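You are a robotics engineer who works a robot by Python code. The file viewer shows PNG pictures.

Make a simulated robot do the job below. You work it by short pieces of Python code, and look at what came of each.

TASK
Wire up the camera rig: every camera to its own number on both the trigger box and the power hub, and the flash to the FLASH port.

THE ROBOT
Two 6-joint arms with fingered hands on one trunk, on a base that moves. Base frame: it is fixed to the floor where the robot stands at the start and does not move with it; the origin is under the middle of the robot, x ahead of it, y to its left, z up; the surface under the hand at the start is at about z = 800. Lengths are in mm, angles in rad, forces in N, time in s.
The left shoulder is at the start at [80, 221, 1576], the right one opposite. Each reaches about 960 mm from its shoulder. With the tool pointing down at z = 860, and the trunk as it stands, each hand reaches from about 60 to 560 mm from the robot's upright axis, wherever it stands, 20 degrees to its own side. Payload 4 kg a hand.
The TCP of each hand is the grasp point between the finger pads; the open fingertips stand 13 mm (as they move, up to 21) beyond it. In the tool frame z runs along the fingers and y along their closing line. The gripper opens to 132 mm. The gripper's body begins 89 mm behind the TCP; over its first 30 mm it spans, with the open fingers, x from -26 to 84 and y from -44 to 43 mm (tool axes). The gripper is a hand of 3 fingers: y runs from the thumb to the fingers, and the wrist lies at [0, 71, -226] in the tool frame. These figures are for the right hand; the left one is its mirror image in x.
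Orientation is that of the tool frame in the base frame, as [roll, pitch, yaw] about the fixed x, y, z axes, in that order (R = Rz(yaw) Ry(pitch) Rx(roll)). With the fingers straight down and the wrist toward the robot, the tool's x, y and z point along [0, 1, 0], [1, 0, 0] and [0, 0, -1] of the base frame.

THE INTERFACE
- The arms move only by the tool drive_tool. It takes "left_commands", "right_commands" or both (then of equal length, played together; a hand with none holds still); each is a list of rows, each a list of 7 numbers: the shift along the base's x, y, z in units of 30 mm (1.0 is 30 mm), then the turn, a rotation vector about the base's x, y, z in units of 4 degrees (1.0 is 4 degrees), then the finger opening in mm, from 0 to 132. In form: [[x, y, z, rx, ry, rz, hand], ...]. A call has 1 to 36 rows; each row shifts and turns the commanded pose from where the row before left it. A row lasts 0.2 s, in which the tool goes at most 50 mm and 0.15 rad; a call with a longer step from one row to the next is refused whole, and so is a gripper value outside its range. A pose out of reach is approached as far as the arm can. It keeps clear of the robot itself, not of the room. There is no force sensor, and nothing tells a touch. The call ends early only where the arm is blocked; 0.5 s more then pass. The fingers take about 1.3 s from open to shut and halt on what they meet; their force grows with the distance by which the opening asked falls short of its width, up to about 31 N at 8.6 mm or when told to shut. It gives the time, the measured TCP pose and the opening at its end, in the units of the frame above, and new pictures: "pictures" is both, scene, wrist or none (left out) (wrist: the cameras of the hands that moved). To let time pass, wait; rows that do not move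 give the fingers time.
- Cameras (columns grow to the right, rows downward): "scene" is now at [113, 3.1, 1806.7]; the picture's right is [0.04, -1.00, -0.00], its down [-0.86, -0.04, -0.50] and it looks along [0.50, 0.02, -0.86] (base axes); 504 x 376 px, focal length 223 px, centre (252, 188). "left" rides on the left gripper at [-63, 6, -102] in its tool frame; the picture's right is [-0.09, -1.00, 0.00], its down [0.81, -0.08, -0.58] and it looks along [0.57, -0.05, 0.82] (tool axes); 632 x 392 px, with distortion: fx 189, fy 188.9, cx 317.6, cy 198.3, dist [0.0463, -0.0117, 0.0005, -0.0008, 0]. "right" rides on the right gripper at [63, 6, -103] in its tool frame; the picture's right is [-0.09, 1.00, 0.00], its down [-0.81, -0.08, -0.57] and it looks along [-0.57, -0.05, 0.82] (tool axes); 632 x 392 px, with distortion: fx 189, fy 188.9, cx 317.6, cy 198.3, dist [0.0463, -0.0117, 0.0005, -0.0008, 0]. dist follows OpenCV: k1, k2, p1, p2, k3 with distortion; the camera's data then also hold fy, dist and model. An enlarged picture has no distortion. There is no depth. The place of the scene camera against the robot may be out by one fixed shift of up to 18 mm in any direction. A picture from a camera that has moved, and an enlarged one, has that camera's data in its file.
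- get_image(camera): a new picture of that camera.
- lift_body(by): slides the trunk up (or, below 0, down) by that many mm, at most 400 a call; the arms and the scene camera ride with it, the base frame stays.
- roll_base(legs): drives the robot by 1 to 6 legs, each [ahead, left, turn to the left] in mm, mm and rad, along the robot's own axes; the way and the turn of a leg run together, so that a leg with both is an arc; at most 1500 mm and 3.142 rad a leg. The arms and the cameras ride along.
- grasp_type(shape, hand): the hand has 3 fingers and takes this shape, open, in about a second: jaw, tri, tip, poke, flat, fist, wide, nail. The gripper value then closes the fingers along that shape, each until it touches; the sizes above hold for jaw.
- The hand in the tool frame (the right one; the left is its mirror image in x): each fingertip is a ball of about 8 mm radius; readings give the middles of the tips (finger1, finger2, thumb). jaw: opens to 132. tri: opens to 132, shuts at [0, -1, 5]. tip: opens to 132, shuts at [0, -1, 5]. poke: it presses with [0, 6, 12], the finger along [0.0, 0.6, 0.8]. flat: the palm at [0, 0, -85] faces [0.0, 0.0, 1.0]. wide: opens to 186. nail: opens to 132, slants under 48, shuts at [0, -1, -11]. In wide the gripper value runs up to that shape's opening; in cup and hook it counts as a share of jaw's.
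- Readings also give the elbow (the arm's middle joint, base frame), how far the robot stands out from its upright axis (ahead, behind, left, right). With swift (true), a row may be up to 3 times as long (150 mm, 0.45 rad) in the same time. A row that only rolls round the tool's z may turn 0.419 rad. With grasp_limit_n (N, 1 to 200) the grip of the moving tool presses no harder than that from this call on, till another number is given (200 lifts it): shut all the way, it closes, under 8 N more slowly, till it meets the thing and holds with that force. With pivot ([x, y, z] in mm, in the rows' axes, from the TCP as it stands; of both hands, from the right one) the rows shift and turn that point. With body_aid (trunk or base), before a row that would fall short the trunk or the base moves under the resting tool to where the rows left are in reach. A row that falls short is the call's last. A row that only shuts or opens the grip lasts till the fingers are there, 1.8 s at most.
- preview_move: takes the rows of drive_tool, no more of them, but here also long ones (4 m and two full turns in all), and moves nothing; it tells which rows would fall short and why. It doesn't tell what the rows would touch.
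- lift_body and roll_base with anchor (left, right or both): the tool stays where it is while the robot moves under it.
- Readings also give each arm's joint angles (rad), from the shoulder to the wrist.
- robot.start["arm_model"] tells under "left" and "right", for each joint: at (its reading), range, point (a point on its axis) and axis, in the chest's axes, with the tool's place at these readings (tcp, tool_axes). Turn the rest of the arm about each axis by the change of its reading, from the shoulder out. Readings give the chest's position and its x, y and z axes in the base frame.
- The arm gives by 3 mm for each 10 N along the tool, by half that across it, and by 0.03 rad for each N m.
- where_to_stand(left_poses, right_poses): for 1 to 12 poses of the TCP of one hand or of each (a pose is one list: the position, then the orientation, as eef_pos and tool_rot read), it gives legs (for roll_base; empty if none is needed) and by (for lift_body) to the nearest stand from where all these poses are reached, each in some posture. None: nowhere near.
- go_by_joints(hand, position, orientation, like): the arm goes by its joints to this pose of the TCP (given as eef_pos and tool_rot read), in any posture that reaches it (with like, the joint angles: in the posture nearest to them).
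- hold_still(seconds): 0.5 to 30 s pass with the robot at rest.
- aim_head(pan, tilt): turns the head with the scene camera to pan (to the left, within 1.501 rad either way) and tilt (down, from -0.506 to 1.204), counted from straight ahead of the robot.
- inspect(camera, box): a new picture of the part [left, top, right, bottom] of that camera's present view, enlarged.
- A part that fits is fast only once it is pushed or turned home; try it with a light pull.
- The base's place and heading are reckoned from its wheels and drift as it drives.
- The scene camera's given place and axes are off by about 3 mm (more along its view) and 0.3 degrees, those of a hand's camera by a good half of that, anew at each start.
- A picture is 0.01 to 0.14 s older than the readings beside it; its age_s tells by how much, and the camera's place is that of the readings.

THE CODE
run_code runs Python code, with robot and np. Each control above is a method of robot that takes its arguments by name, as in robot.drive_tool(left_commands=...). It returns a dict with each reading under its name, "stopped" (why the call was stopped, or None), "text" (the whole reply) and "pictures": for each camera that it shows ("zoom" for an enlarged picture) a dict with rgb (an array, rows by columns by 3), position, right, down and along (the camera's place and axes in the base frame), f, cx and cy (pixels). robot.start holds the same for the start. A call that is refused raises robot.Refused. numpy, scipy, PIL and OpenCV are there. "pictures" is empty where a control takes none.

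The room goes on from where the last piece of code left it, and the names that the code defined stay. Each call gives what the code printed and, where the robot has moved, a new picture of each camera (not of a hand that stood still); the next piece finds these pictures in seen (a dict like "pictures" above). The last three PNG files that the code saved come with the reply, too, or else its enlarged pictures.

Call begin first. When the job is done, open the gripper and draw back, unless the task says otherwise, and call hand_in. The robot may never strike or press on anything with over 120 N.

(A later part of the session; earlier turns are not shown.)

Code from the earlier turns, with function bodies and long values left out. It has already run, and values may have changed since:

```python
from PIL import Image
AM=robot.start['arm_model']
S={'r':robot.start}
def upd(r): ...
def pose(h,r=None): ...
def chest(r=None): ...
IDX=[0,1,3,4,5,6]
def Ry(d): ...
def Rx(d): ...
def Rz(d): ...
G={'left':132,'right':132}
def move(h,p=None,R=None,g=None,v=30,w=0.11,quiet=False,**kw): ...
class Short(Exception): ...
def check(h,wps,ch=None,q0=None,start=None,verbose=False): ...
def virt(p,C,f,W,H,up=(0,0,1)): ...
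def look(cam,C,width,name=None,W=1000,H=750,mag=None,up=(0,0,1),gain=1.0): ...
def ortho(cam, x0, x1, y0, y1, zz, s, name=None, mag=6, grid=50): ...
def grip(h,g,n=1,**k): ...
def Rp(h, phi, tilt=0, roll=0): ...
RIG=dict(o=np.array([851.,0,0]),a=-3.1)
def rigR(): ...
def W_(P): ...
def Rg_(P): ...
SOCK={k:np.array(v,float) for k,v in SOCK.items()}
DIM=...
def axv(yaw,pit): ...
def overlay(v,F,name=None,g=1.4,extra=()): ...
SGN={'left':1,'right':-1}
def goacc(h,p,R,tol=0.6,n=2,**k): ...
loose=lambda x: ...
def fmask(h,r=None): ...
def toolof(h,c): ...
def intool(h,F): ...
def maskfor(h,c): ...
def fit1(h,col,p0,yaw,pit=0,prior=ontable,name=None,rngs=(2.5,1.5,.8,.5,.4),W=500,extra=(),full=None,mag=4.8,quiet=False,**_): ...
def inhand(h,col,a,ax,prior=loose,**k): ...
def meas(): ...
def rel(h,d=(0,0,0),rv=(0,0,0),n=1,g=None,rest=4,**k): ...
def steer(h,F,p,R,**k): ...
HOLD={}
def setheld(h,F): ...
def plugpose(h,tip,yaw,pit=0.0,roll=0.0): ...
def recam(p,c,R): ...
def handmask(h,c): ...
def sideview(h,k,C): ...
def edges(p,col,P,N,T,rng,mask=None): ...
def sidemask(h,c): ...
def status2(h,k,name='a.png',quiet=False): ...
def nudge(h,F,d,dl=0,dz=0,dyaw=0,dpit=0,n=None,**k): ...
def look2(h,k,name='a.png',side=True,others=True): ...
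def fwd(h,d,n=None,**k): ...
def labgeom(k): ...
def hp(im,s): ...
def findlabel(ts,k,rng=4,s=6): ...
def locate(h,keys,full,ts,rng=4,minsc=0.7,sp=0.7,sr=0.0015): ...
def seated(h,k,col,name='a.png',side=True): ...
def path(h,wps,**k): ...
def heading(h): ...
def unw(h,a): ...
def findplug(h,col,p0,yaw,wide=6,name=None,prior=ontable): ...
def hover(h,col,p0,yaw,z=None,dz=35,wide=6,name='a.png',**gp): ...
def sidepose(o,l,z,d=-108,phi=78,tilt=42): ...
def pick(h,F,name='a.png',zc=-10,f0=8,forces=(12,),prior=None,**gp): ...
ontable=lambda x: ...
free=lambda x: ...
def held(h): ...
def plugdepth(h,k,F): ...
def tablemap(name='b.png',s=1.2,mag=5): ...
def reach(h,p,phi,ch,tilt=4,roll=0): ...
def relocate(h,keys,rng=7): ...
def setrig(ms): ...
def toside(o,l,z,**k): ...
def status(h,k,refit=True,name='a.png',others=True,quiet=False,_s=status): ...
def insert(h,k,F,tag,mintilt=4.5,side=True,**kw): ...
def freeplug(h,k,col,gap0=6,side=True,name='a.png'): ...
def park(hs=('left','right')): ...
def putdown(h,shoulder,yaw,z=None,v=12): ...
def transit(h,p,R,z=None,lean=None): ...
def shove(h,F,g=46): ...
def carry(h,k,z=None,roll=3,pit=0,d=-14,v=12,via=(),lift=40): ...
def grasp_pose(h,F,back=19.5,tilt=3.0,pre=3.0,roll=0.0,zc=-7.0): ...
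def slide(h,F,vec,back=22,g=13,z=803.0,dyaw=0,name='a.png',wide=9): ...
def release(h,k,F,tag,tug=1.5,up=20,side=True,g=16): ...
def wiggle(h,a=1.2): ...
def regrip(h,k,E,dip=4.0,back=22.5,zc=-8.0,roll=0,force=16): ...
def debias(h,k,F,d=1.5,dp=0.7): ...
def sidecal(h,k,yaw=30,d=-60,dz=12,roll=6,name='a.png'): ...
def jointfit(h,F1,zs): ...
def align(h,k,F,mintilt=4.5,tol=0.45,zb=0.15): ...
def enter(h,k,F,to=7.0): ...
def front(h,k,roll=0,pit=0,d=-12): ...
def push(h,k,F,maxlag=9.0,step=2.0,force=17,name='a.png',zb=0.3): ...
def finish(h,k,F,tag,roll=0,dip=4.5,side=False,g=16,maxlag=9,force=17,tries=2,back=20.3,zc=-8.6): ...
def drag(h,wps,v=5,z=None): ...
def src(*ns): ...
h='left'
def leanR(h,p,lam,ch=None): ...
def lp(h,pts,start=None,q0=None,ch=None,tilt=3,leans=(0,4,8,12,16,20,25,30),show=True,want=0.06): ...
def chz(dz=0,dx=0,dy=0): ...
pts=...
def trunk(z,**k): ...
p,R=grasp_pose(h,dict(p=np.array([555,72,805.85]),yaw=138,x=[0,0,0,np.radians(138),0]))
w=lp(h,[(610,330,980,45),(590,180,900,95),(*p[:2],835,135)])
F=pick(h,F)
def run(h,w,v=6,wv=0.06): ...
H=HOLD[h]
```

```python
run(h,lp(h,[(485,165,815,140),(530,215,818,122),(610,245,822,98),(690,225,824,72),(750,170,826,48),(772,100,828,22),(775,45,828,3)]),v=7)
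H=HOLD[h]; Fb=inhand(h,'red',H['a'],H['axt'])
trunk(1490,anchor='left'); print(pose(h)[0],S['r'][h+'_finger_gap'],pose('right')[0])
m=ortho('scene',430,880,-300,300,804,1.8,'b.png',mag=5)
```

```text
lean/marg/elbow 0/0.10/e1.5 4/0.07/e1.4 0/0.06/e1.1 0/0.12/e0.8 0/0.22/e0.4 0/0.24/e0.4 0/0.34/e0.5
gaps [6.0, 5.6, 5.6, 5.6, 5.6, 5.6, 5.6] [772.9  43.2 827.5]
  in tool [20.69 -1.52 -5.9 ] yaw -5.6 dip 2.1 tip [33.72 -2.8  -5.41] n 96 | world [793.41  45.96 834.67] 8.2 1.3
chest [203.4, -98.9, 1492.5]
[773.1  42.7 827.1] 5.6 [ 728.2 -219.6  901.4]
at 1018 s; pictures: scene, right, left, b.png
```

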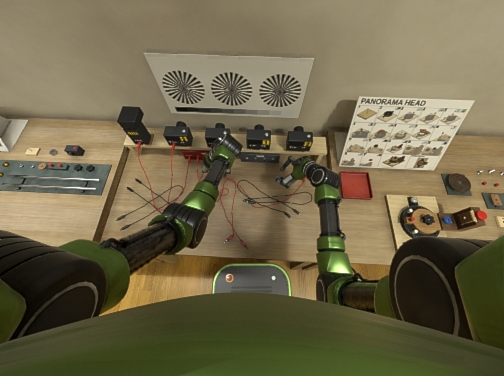

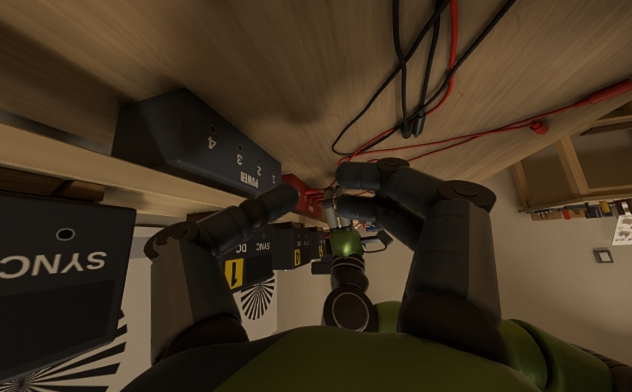

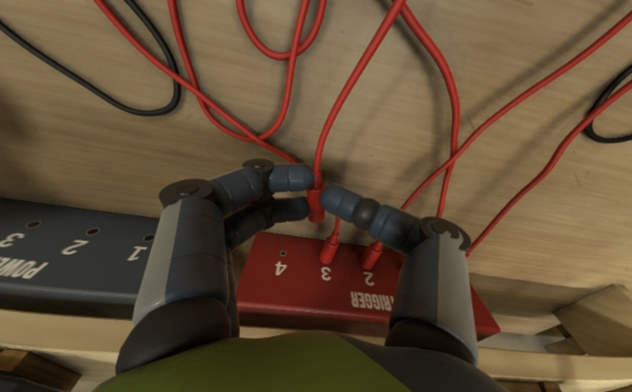

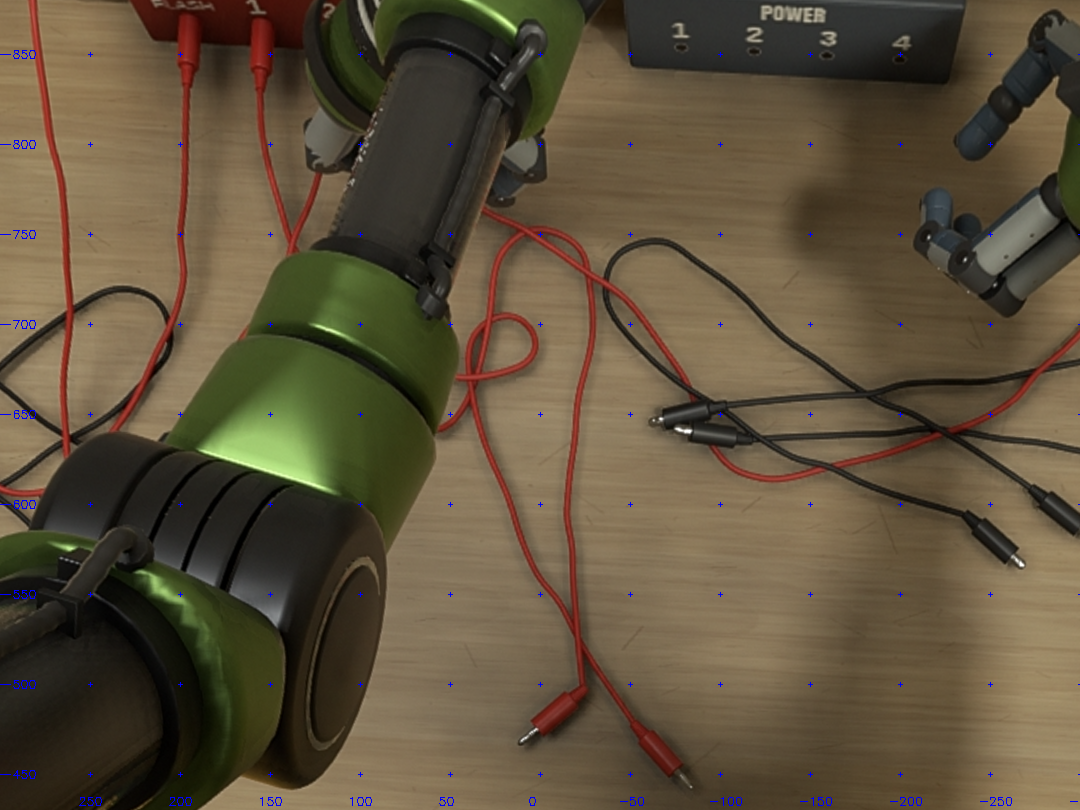

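```python
k='T4'
carry(h,k,lift=0,roll=3)
toside('right',SOCK[k][1]-290,900)
F=sidecal(h,k)
```

```text
gaps [5.5, 5.5, 5.5]
path bad {'q': array([ 0.18, -0.08,  0.  ,  1.62,  0.69, -0.8 , -3.08]), 'marg': np.float64(-0.077), 'err': np.float64(0.0), 'minw': np.float64(0.76)}
[ 728.53 -258.51  901.  ] [ 0.18 -0.08  0.    1.62  0.69 -0.8  -3.08] 0.0 -0.08
Traceback (most recent call last):
  File "code132", line 3, in <module>
    toside('right',SOCK[k][1]-290,900)
    ~~~~~~^^^^^^^^^^^^^^^^^^^^^^^^^^^^
  File "code70", line 6, in toside
    path(o,transit(o,p,R)); rel(o)
    ~~~~^^^^^^^^^^^^^^^^^^
  File "code50", line 4, in path
    if c['err']>1 or c['marg']<0.02: print('path bad',c); check(h,wps,verbose=True); raise Short()
                                                                                     ^^^^^^^^^^^^^
Short
at 1023 s; pictures: scene, left
```

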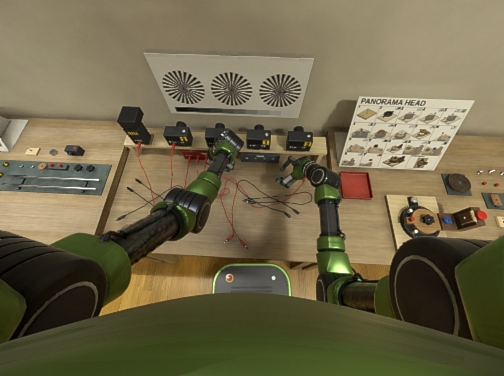

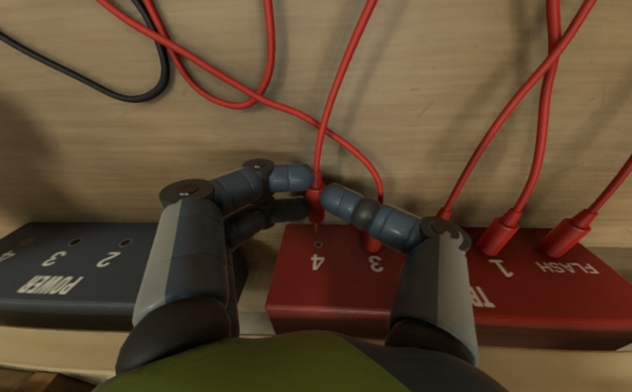

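```python
toside('right',SOCK[k][1]-285,900,phi=70,d=-112)
F=sidecal(h,k)
```

```text
in tool [20.87 -1.5  -5.79] yaw -5.6 dip 1.2 tip [33.9  -2.78 -5.51] n 100 | world [782.09  20.17 835.42] -34.0 0.9
  depth corr [ 1.19  1.44 -0.19]
T4 tip(d,l,z) [-58.83 -15.3   12.68] yaw -30.4 pit 1.6 n 99 side 74 | mono [-59.52 -14.78  13.46] 1.0 | slip [ 0.82 -0.06  0.93] rings T4 P1 P2 t4 t2 14
hold [21.69 -1.56 -4.86] dip 0.6
at 1028 s; pictures: scene, right, left, a.png
```

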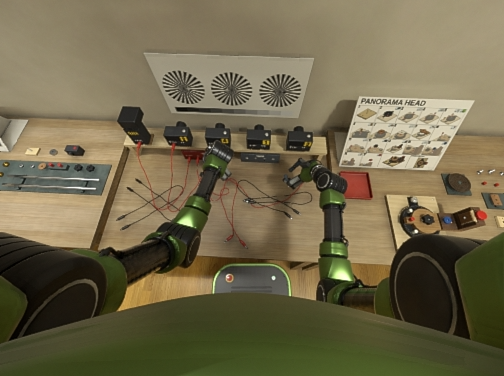

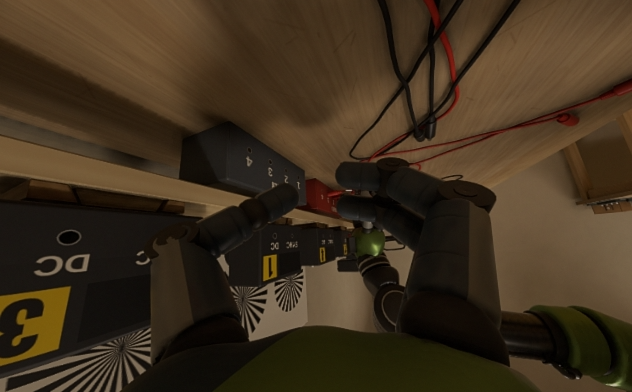

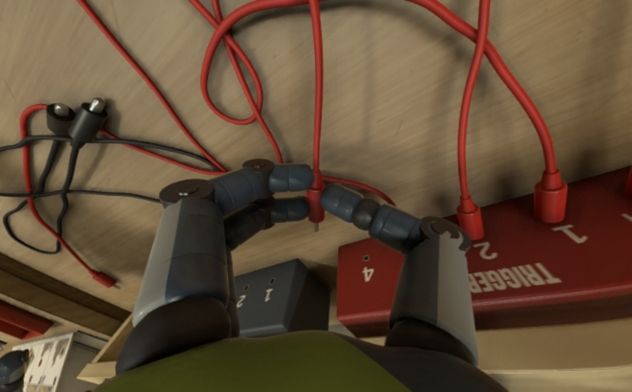

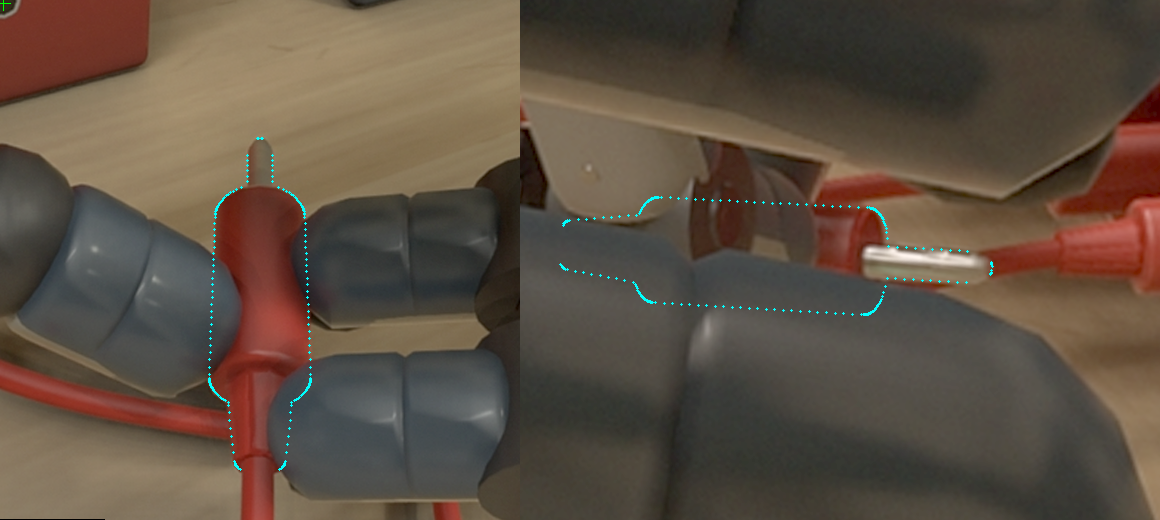

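```python
F=front(h,k); F=align(h,k,F,mintilt=2.5); F=enter(h,k,F,to=7.5); E=finish(h,k,F,'C')
```

```text
T4 [-11.11   0.13   0.18] y-0.5 p0.1 4
dip 0.6, plug pitch 1.9
T4 [-0.78  0.14  0.13] y0.2 p1.8 6
T4 [2.54 0.18 0.17] y0.2 p1.8 6
T4 [ 6.2  -0.22  1.23] y0.3 p1.9 6
plug depth 1.9, 2.3 n 100
not in?
Traceback (most recent call last):
  File "code134", line 1, in <module>
    F=front(h,k); F=align(h,k,F,mintilt=2.5); F=enter(h,k,F,to=7.5); E=finish(h,k,F,'C')
                                                ~~~~~^^^^^^^^^^^^^^
  File "code96", line 36, in enter
    if d2<2.6: print('not in?'); raise Short()
                                 ^^^^^^^^^^^^^
Short
at 1036 s; pictures: scene, left, a.png
```

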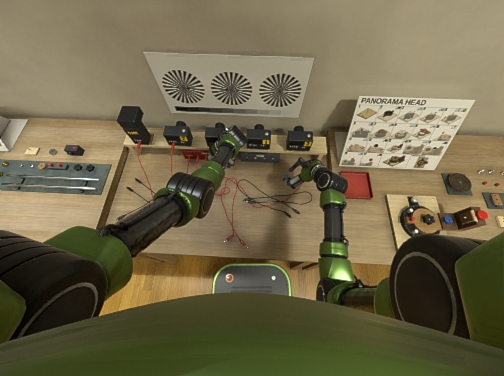

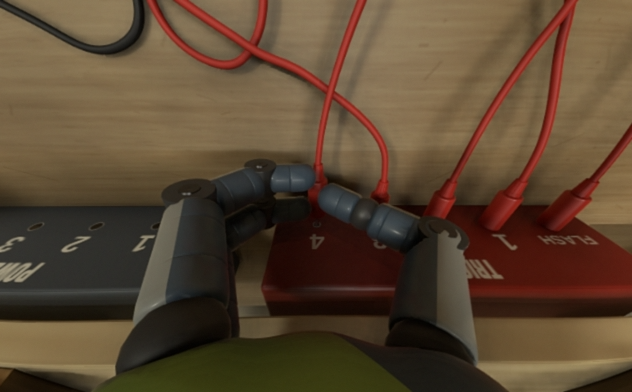

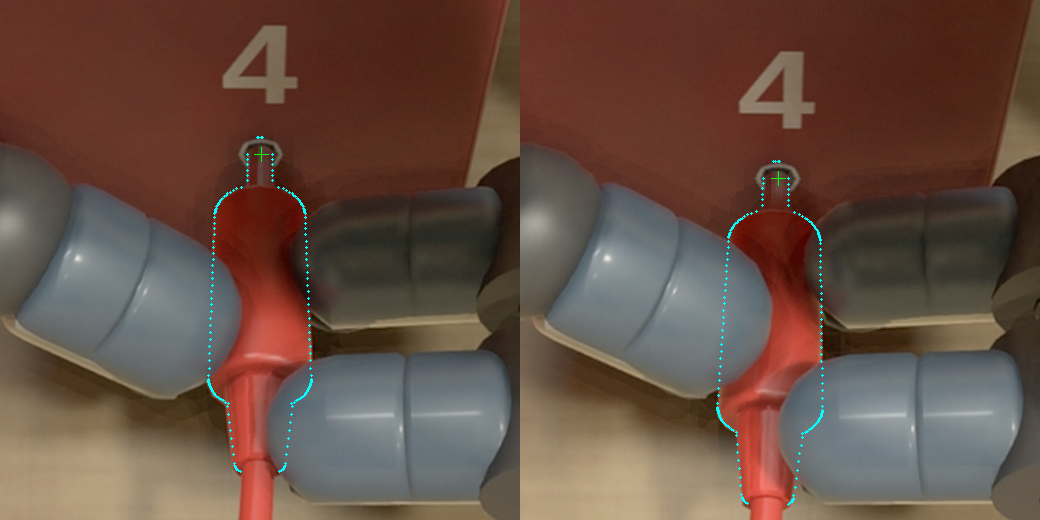

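```python
print(S['r'][h+'_finger_gap'],S['r'][h+'_fingertips'])
F=S['F']; E=F['E']; print(E['yaw']-RIG['a'],E['pit'],Rg_(E['p'])-SOCK[k])
zs,rk,dx=sideview(h,k,E['p']); cs=np.array(zs['position']); C=E['p']-4*E['ax']
vs=virt(zs,C,900*np.linalg.norm(C-cs)/70,900,600); Image.fromarray(overlay(vs,E,extra=[W_(SOCK[k])],g=1.7)).save('a.png')
```

```text
3.9 [[-11.8, 9.5, -10.3], [12.4, 10.6, -11.3], [0.0, -10.4, -12.2]]
-0.6865337993037586 0.6434688003307724 [-10.76   0.4    0.18]
at 1036 s; pictures: a.png
```

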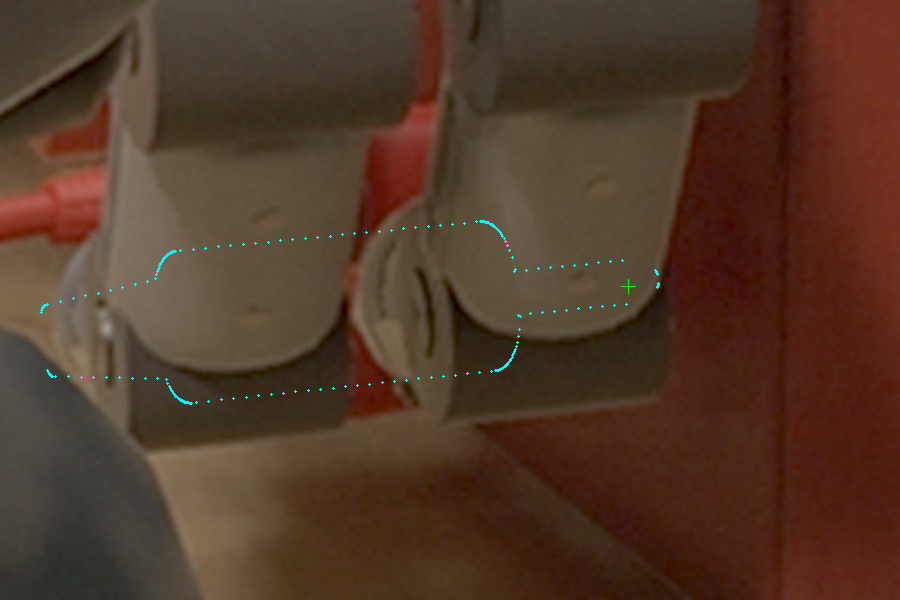

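```python
def peek(h,k,name='a.png'):
    F=status(h,k,refit=False,name=None,quiet=True); E=plugdepth(h,k,F)
    print('hand',F['tip'],'plug depth %.1f yaw %.1f pit %.1f n %d grip %.1f'%(DIM[F['col']]['Lp']-E['gap'],E['yaw']-RIG['a'],E['pit'],E['n'],S['r'][h+'_finger_gap']))
    Image.fromarray(overlay(F['v'],E,extra=[W_(SOCK[k])],g=1.7)).save(name); F['E']=E; return F
grip(h,0,1,grasp_limit_n=9)
rel(h,rigR()@[-0.5,0,1.5],n=2); F=peek(h,k)
fwd(h,2.0); F=peek(h,k)
```

```text
hand [ 5.95 -0.37  2.15] plug depth 2.6 yaw -0.8 pit 0.7 n 96 grip 3.8
hand [ 6.28 -0.3   2.39] plug depth 3.1 yaw -1.0 pit 0.6 n 99 grip 3.8
at 1039 s; pictures: scene, a.png
```

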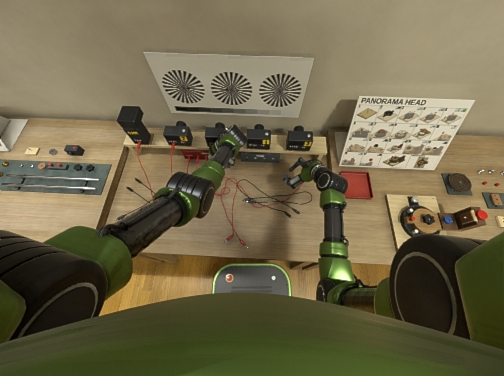

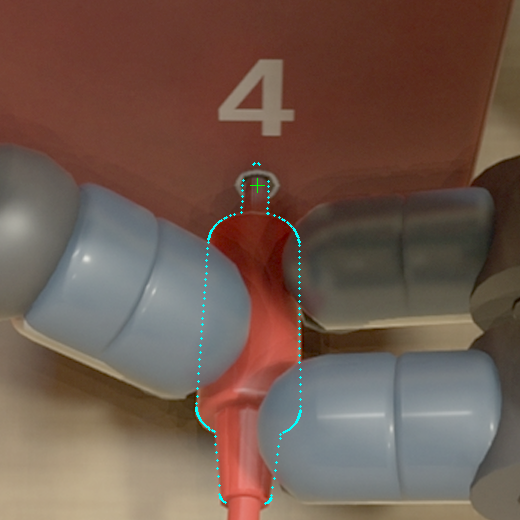

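```python
rel(h,rigR()@[1.5,0,0.5],n=2); F=peek(h,k)
if DIM['red']['Lp']-F['E']['gap']<4.5 and S['r'][h+'_finger_gap']>3:
    rel(h,rigR()@[1.5,0,0.3],n=2); F=peek(h,k)
```

```text
hand [ 8.71 -0.28  2.63] plug depth 5.6 yaw -0.8 pit 0.7 n 98 grip 4.2
at 1040 s; pictures: scene, a.png
```

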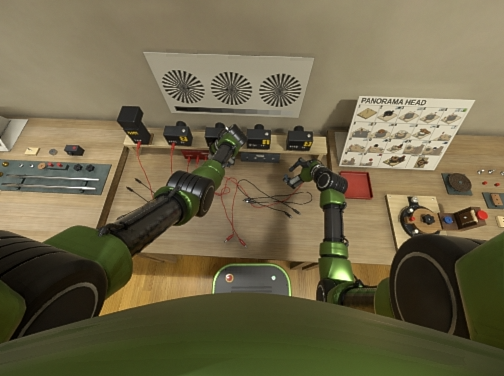

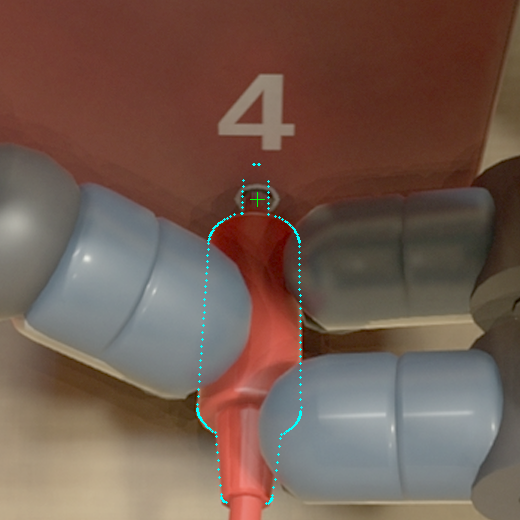

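```python
F['cmd']=F['tip'][0]+2.5; E=finish(h,k,F,'C')
```

```text
plug [-7.6  -0.02  0.57] yaw 0.2 pit 0.6 n 177
hold [20.24 -1.57 -6.87] gap 5.7
T4 [5.55 0.1  0.52] y0.3 p0.1 4
cmd 7.6 hand [ 6.13  0.64 -0.65] gap 7.3 yaw 1.2 n 77 grip 5.6
cmd 9.6 hand [ 6.41  0.62 -0.65] gap 7.3 yaw 1.4 n 80 grip 5.7
cmd 11.6 hand [ 6.56  0.97 -0.34] gap 7.1 yaw 0.7 n 73 grip 5.9
cmd 13.6 hand [8.57 1.81 0.14] gap 5.6 yaw -0.4 n 78 grip 6.0
cmd 15.6 hand [ 8.8   1.74 -0.08] gap 5.6 yaw -0.2 n 78 grip 6.0
cmd 17.6 hand [ 9.71  1.76 -0.37] gap 5.5 yaw -0.3 n 80 grip 6.0
cmd 18.7 hand [10.24  1.75 -0.02] gap 5.0 yaw -0.2 n 80 grip 6.0
lag limit
plug [-4.62  0.21  0.62] yaw 0.1 pit 0.9 n 172
hold [20.42 -1.13 -6.55] gap 5.4
T4 [ 8.49  0.15 -0.03] y0.1 p0.4 4
cmd 10.5 hand [8.68 0.03 0.23] gap 4.4 yaw 0.6 n 85 grip 6.0
cmd 12.5 hand [ 9.03  0.19 -0.47] gap 4.6 yaw 0.5 n 84 grip 5.9
cmd 14.5 hand [ 9.62  0.59 -0.47] gap 4.3 yaw -0.0 n 87 grip 6.0
cmd 16.5 hand [12.75  0.67  0.02] gap 0.9 yaw -0.2 n 84 grip 6.0
cmd 18.5 hand [13.84  0.66  0.31] gap -0.3 yaw -0.2 n 82 grip 6.0
home
after light pull, hand [13.05  0.31  1.23]
T4 shoulder [0.6  0.21 0.29] yaw -0.3 pit 1.5 n 168 t4 t3
at 1084 s; pictures: scene, left, a.png
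```

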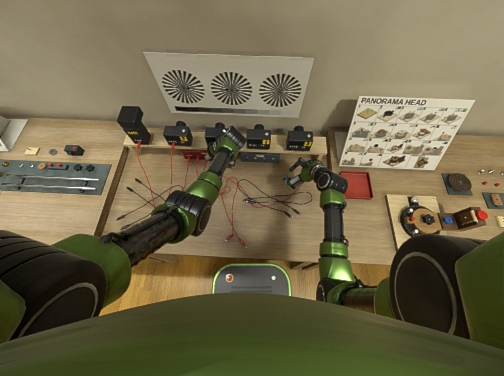

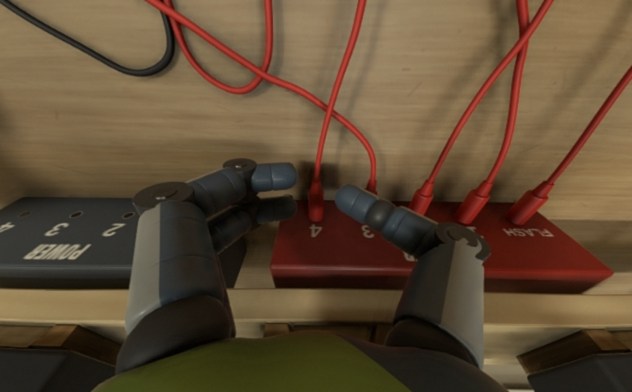

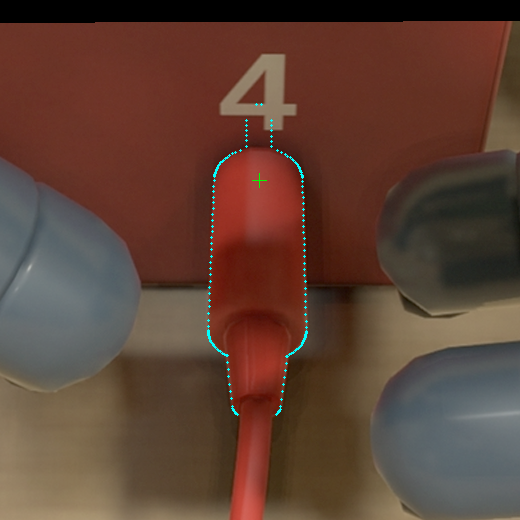

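```python
park()
m=tablemap('b.png',1.5,mag=6)
```

```text
at 1097 s; pictures: scene, right, left, b.png
```

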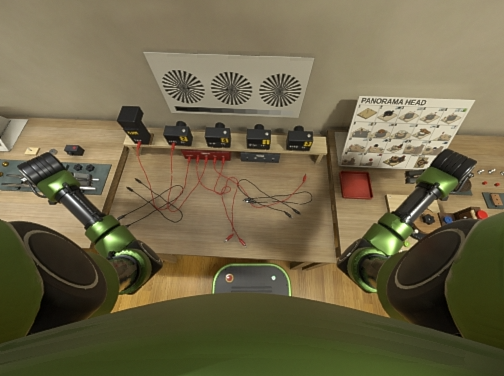

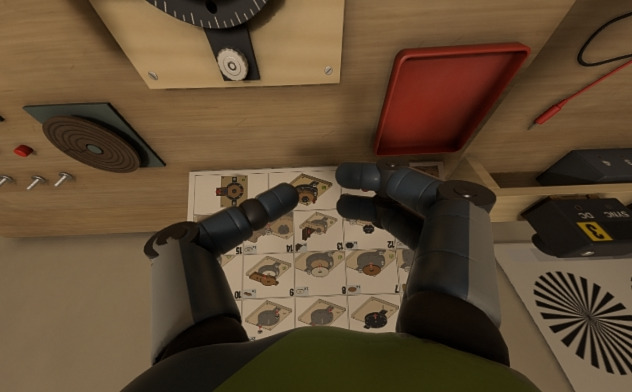

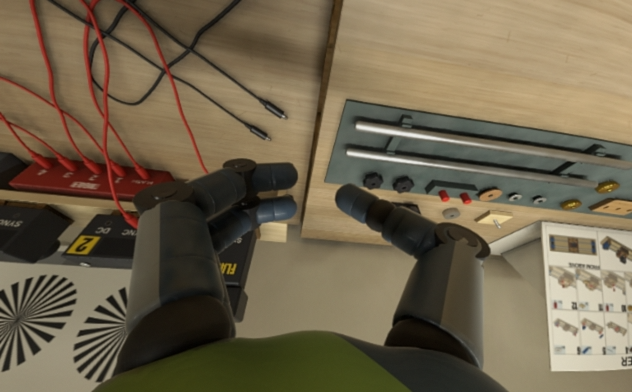

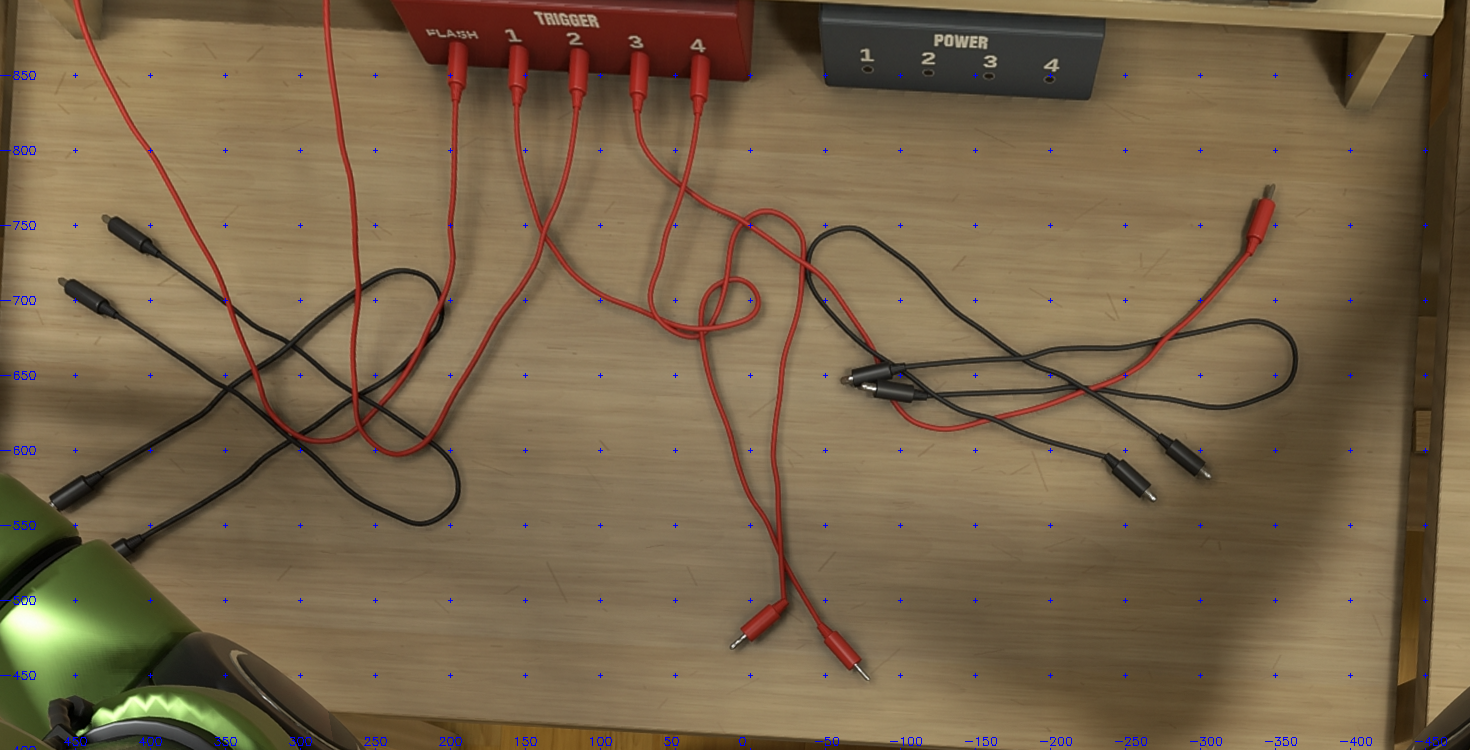

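```python
h='left'
p,R=grasp_pose(h,dict(p=np.array([475,-2,805.85]),yaw=130,x=[0,0,0,np.radians(130),0]))
q4=W_(SOCK['4S']); print(q4)
pts=[(610,330,980,45),(560,150,900,95),(*p[:2],835,127),(*p[:2],799,127),(510,0,820,125),(545,50,840,115),(620,100,870,88),(700,100,900,50),(760,60,925,10),(q4[0]-20,q4[1],918,-8)]
for dz in (0,60,90): w=lp(h,pts,ch=chz(dz))
trunk(1560); G[h]=22
w=lp(h,pts[:3]); path(h,w); rel(h)
F=findplug(h,'red',[475,-2],130,9,'a.png')
```

```text
[856.51  56.08 925.12]
lean/marg/elbow 12/0.09/e2.0 30/0.00/e2.1 4/0.08/e1.8 0/0.19/e1.6 0/0.07/e1.7 16/0.11/e1.8 25/0.09/e1.8 25/0.11/e1.7 0/0.10/e1.4 0/0.23/e1.1
lean/marg/elbow 0/0.07/e1.7 30/0.06/e1.9 0/0.21/e1.5 0/0.33/e1.4 0/0.23/e1.4 4/0.09/e1.5 16/0.10/e1.6 12/0.10/e1.4 0/0.14/e1.2 0/0.38/e0.8
lean/marg/elbow 0/0.14/e1.6 20/0.07/e1.7 0/0.20/e1.4 0/0.41/e1.2 0/0.31/e1.3 0/0.13/e1.3 8/0.07/e1.3 0/0.07/e1.1 0/0.13/e1.0 0/0.44/e0.6
chest [203.5, -98.9, 1560.7]
lean/marg/elbow 0/0.10/e1.7 30/0.09/e1.9 0/0.24/e1.5
red shoulder [476.19  -1.18 805.63] yaw 130.3 pit -0.1 n 207/226 sd [0.04 0.05 0.09] {0: (50, -0.03), 1: (51, -0.08), 2: (56, -0.05), 3: (12, -0.09), 4: (10, -0.17), 5: (16, -0.07), 6: (12, -0.01)}
at 1107 s; pictures: scene, right, left, a.png
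```

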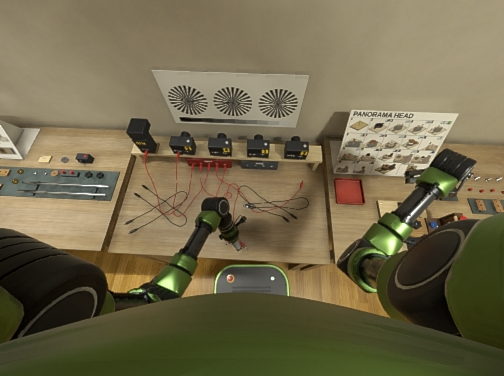

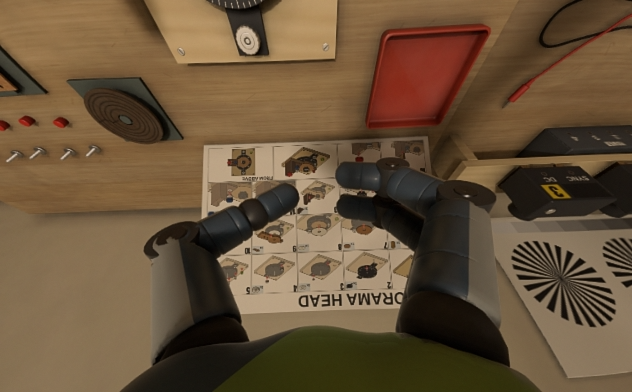

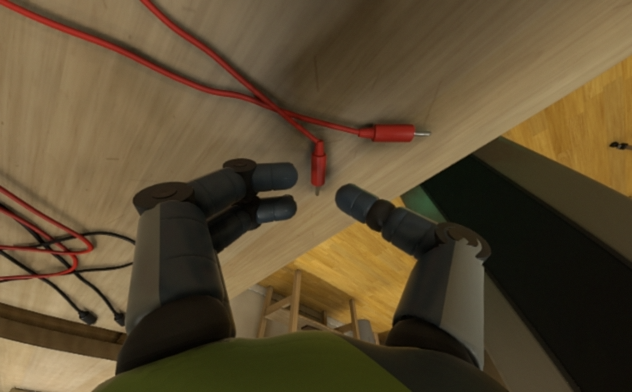

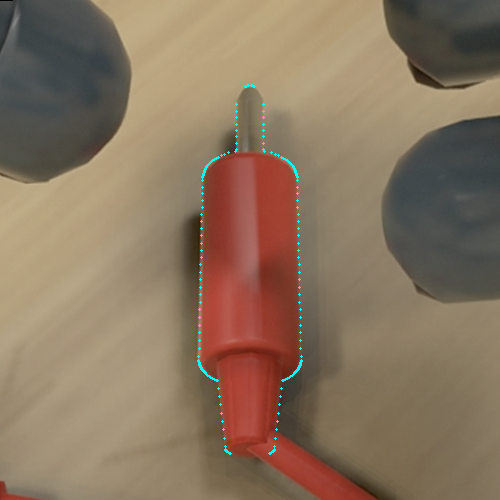

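```python
F=pick(h,F)
run(h,lp(h,[(500,15,815,135),(525,55,825,130)]),v=6)
H=HOLD[h]; Fb=inhand(h,'red',H['a'],H['axt'])
m=ortho('scene',430,880,-200,200,804,2.0,'b.png',mag=5)
```

```text
above [19.68 -0.49 -0.84] [476.98   0.16 805.24] 177
down [19.06 -0.63 -5.97] 173 zmid -7.0
gaps [7.1, 6.2, 6.0]
  in tool [19.62 -0.37 -6.07] yaw -2.5 dip 2.1 tip [32.69 -0.94 -5.59] n 98 | world [478.09  -0.27 813.67] 129.9 0.7
  zmid -6.8
lean/marg/elbow 0/0.33/e1.4 0/0.20/e1.4
gaps [6.0, 6.0] [524.7  56.  824.9]
  in tool [19.99 -0.43 -5.82] yaw -2.6 dip 1.2 tip [33.07 -1.02 -5.54] n 107 | world [510.62  69.97 832.57] 133.0 1.9
at 1122 s; pictures: scene, left, a.png, b.png
```

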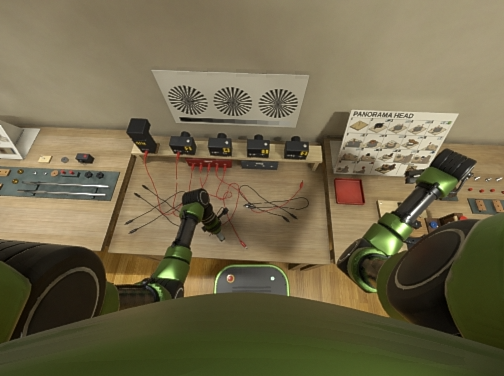

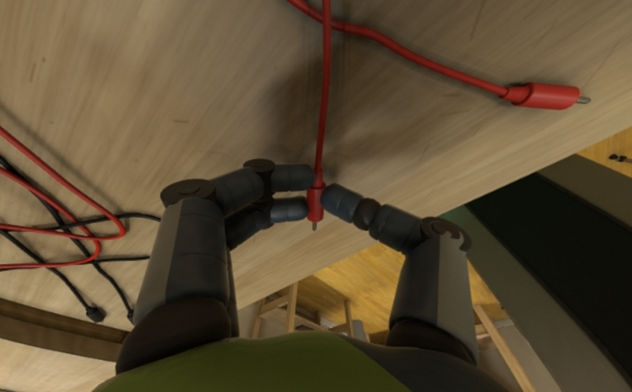

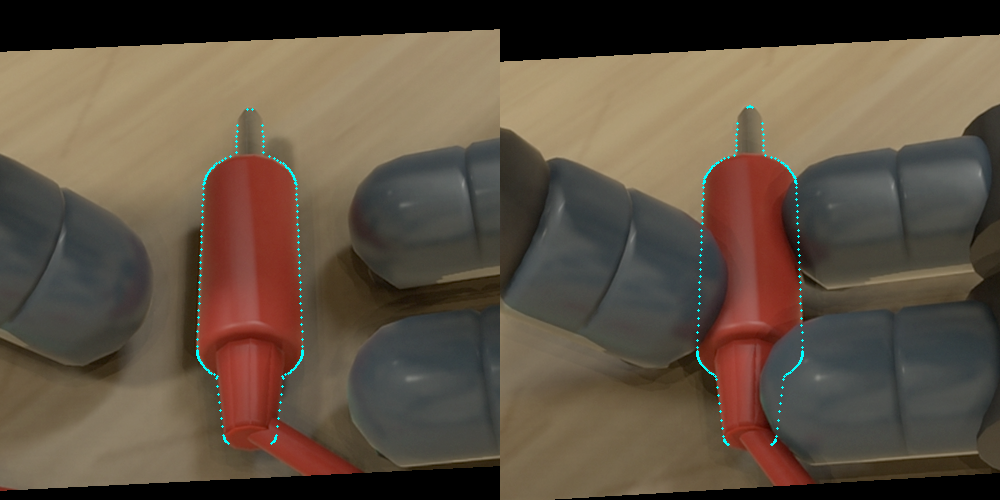

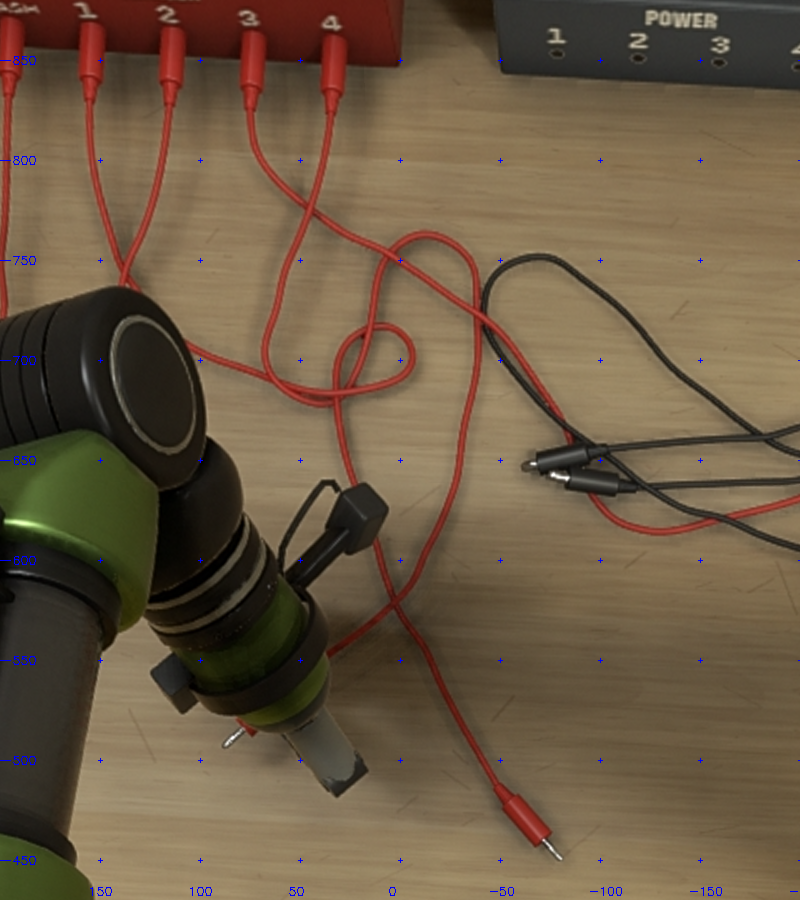

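```python
k='4S'
run(h,lp(h,[(565,75,842,112),(630,100,868,85),(700,100,895,50),(760,62,920,10)]),v=9,wv=0.07)
trunk(1500,anchor='left')
carry(h,k,lift=0,roll=3)
toside('right',SOCK[k][1]-285,950,phi=76)
F=sidecal(h,k)
```

```text
lean/marg/elbow 4/0.09/e1.4 12/0.08/e1.4 8/0.10/e1.3 0/0.15/e1.1
gaps [6.0, 6.0, 6.0, 6.0] [759.5  62.9 919.2]
chest [204.7, -99.9, 1498.9]
gaps [6.0, 6.0, 6.0]
  in tool [23.9  -1.48 -2.11] yaw -3.3 dip -13.5 tip [36.61 -2.23 -5.18] n 58 | world [786.97  51.19 933.02] -31.1 15.6
  depth corr [-0.31 -0.66 -0.6 ]
4S tip(d,l,z) [-56.15 -13.76  12.79] yaw -27.6 pit 15.2 n 53 side 31 | mono [-55.97 -13.88  12.61] 15.7 | slip [-1.53  0.14 -1.62] rings 4S 4D 2D 4s 4d 2d 10
hold [22.36 -1.35 -3.73] dip -13.0
at 1149 s; pictures: scene, right, left, a.png
```

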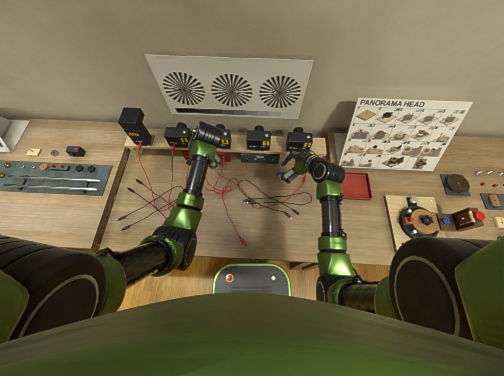

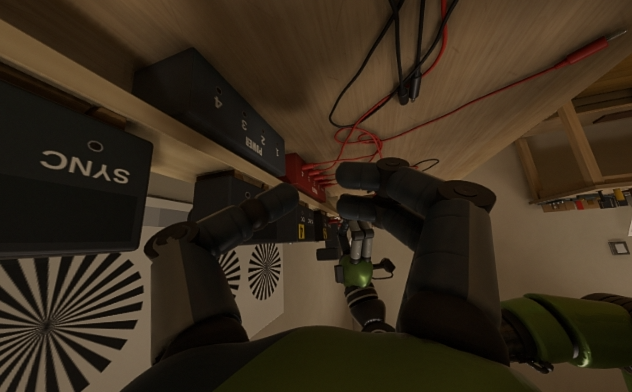

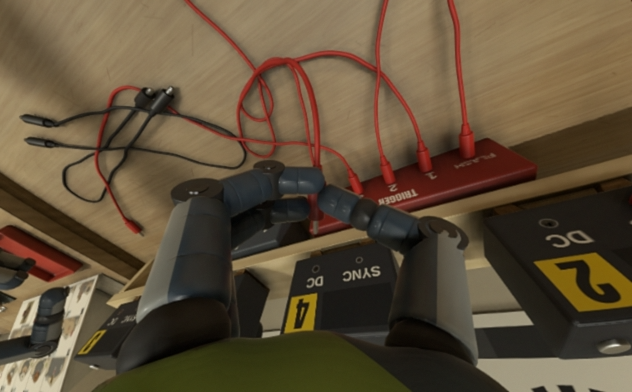

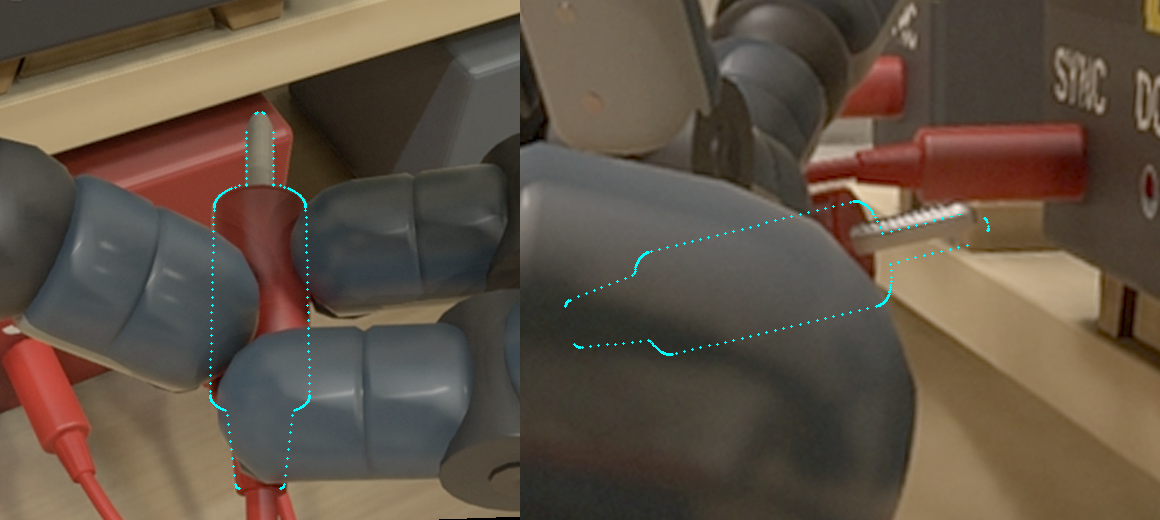

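```python
print(S['r'][h+'_finger_gap'],S['r'][h+'_fingertips'],pose(h)[0],heading(h))
zs=look('right',[730,30,850],330,'a.png',W=1000,H=750,gain=1.4)
run(h,lp(h,[(745,62,890,-25),(735,75,850,-15),(735,90,825,-5)]),v=10)
m=ortho('scene',430,880,-200,200,804,2.0,'b.png',mag=5)
```

```text
4.1 [[-12.2, 4.4, -14.3], [12.3, 11.3, -11.0], [-0.3, -8.8, -13.5]] [768.5  64.  929.8] -35.80986219567645
lean/marg/elbow 0/0.54/e1.5 0/0.53/e1.3 0/0.51/e1.2
gaps [4.1, 4.1, 4.1] [735.   89.5 825.7]
at 1154 s; pictures: scene, left, a.png, b.png
```

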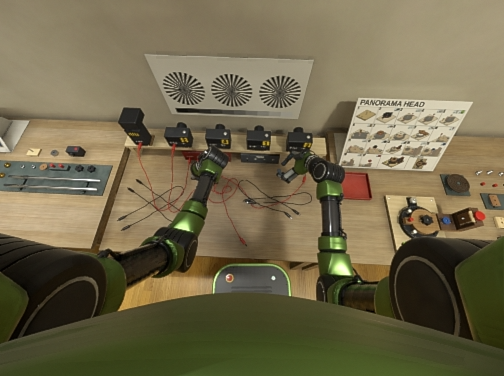

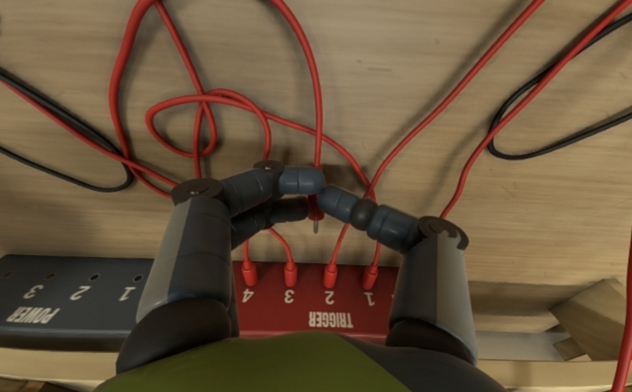

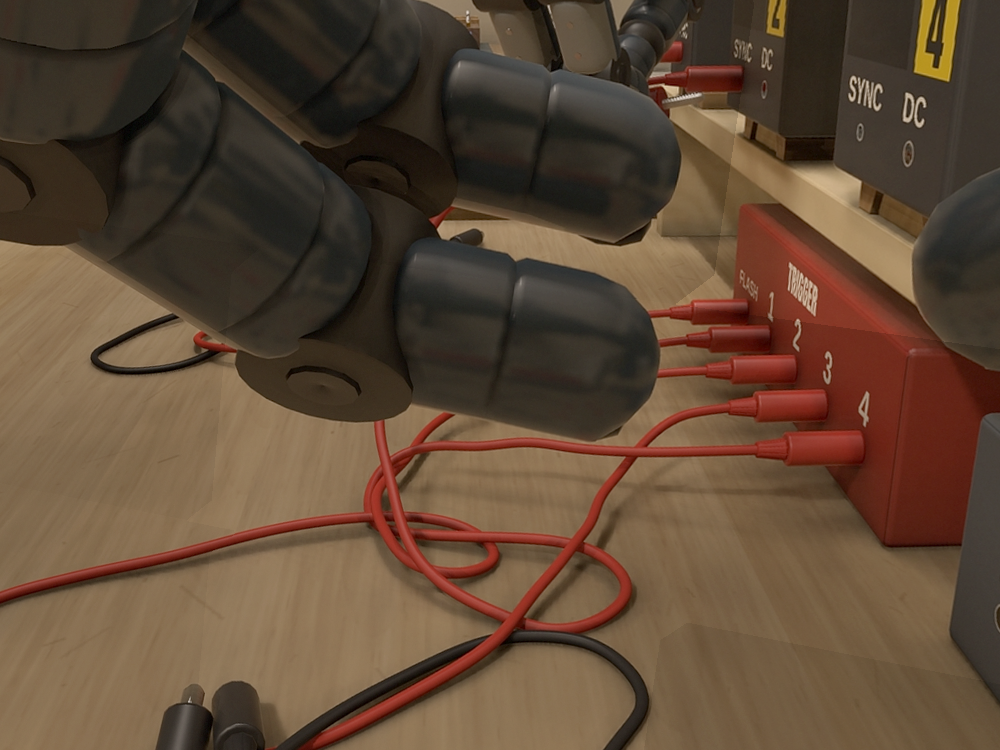

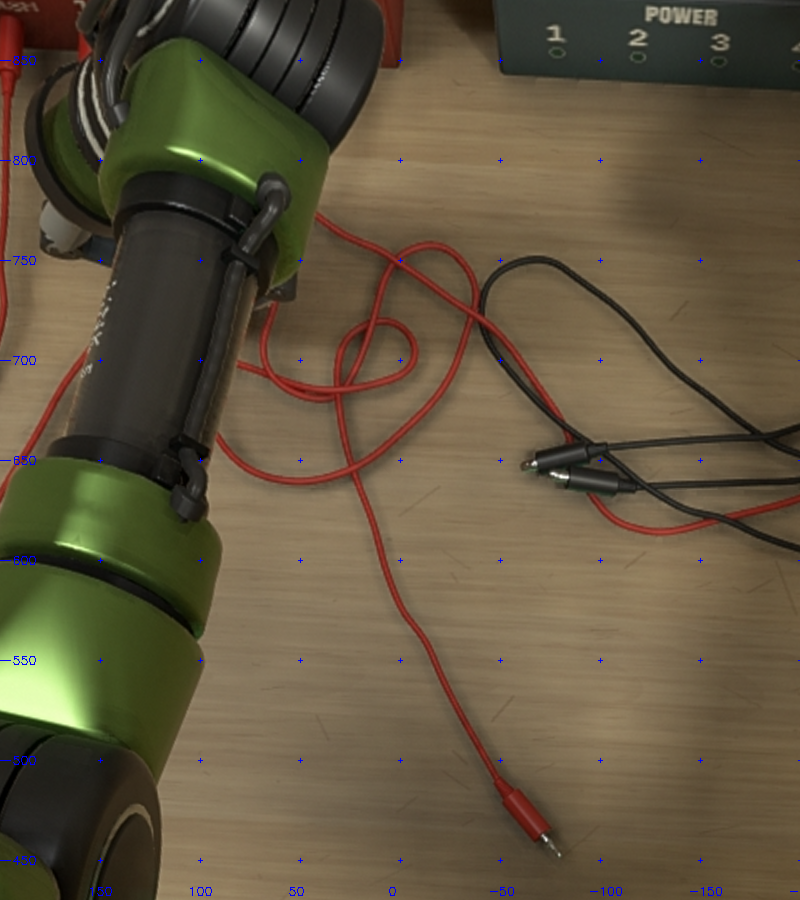

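```python
trunk(1555,anchor='left')
run(h,lp(h,[(700,125,820,40),(630,140,816,85),(560,130,812,120),(510,150,811,135),(475,185,811,140)]),v=7)
rel(h,[0,0,-6],n=3); grip(h,22,3); rel(h,[0,0,30],n=3)
p,R=pose(h); F=findplug(h,'red',p[:2]+21*axv(np.radians(142),0)[:2],142,9,'a.png')
m=ortho('scene',430,880,-200,250,804,2.0,'b.png',mag=5)
```

```text
chest [204.8, -99.2, 1553.5]
lean/marg/elbow 0/0.32/e0.8 0/0.09/e1.0 0/0.09/e1.3 0/0.12/e1.4 0/0.10/e1.5
LOST [2.3] [701.8 124.  821. ]
Traceback (most recent call last):
  File "code144", line 2, in <module>
    run(h,lp(h,[(700,125,820,40),(630,140,816,85),(560,130,812,120),(510,150,811,135),(475,185,811,140)]),v=7)
    ~~~^^^^^^^^^^^^^^^^^^^^^^^^^^^^^^^^^^^^^^^^^^^^^^^^^^^^^^^^^^^^^^^^^^^^^^^^^^^^^^^^^^^^^^^^^^^^^^^^^^^^^^^
  File "code130", line 7, in run
    if gs[-1]<3.0: print('LOST',gs,pose(h)[0]); raise Short()
                                                ^^^^^^^^^^^^^
Short
at 1159 s; pictures: scene, right, left
```

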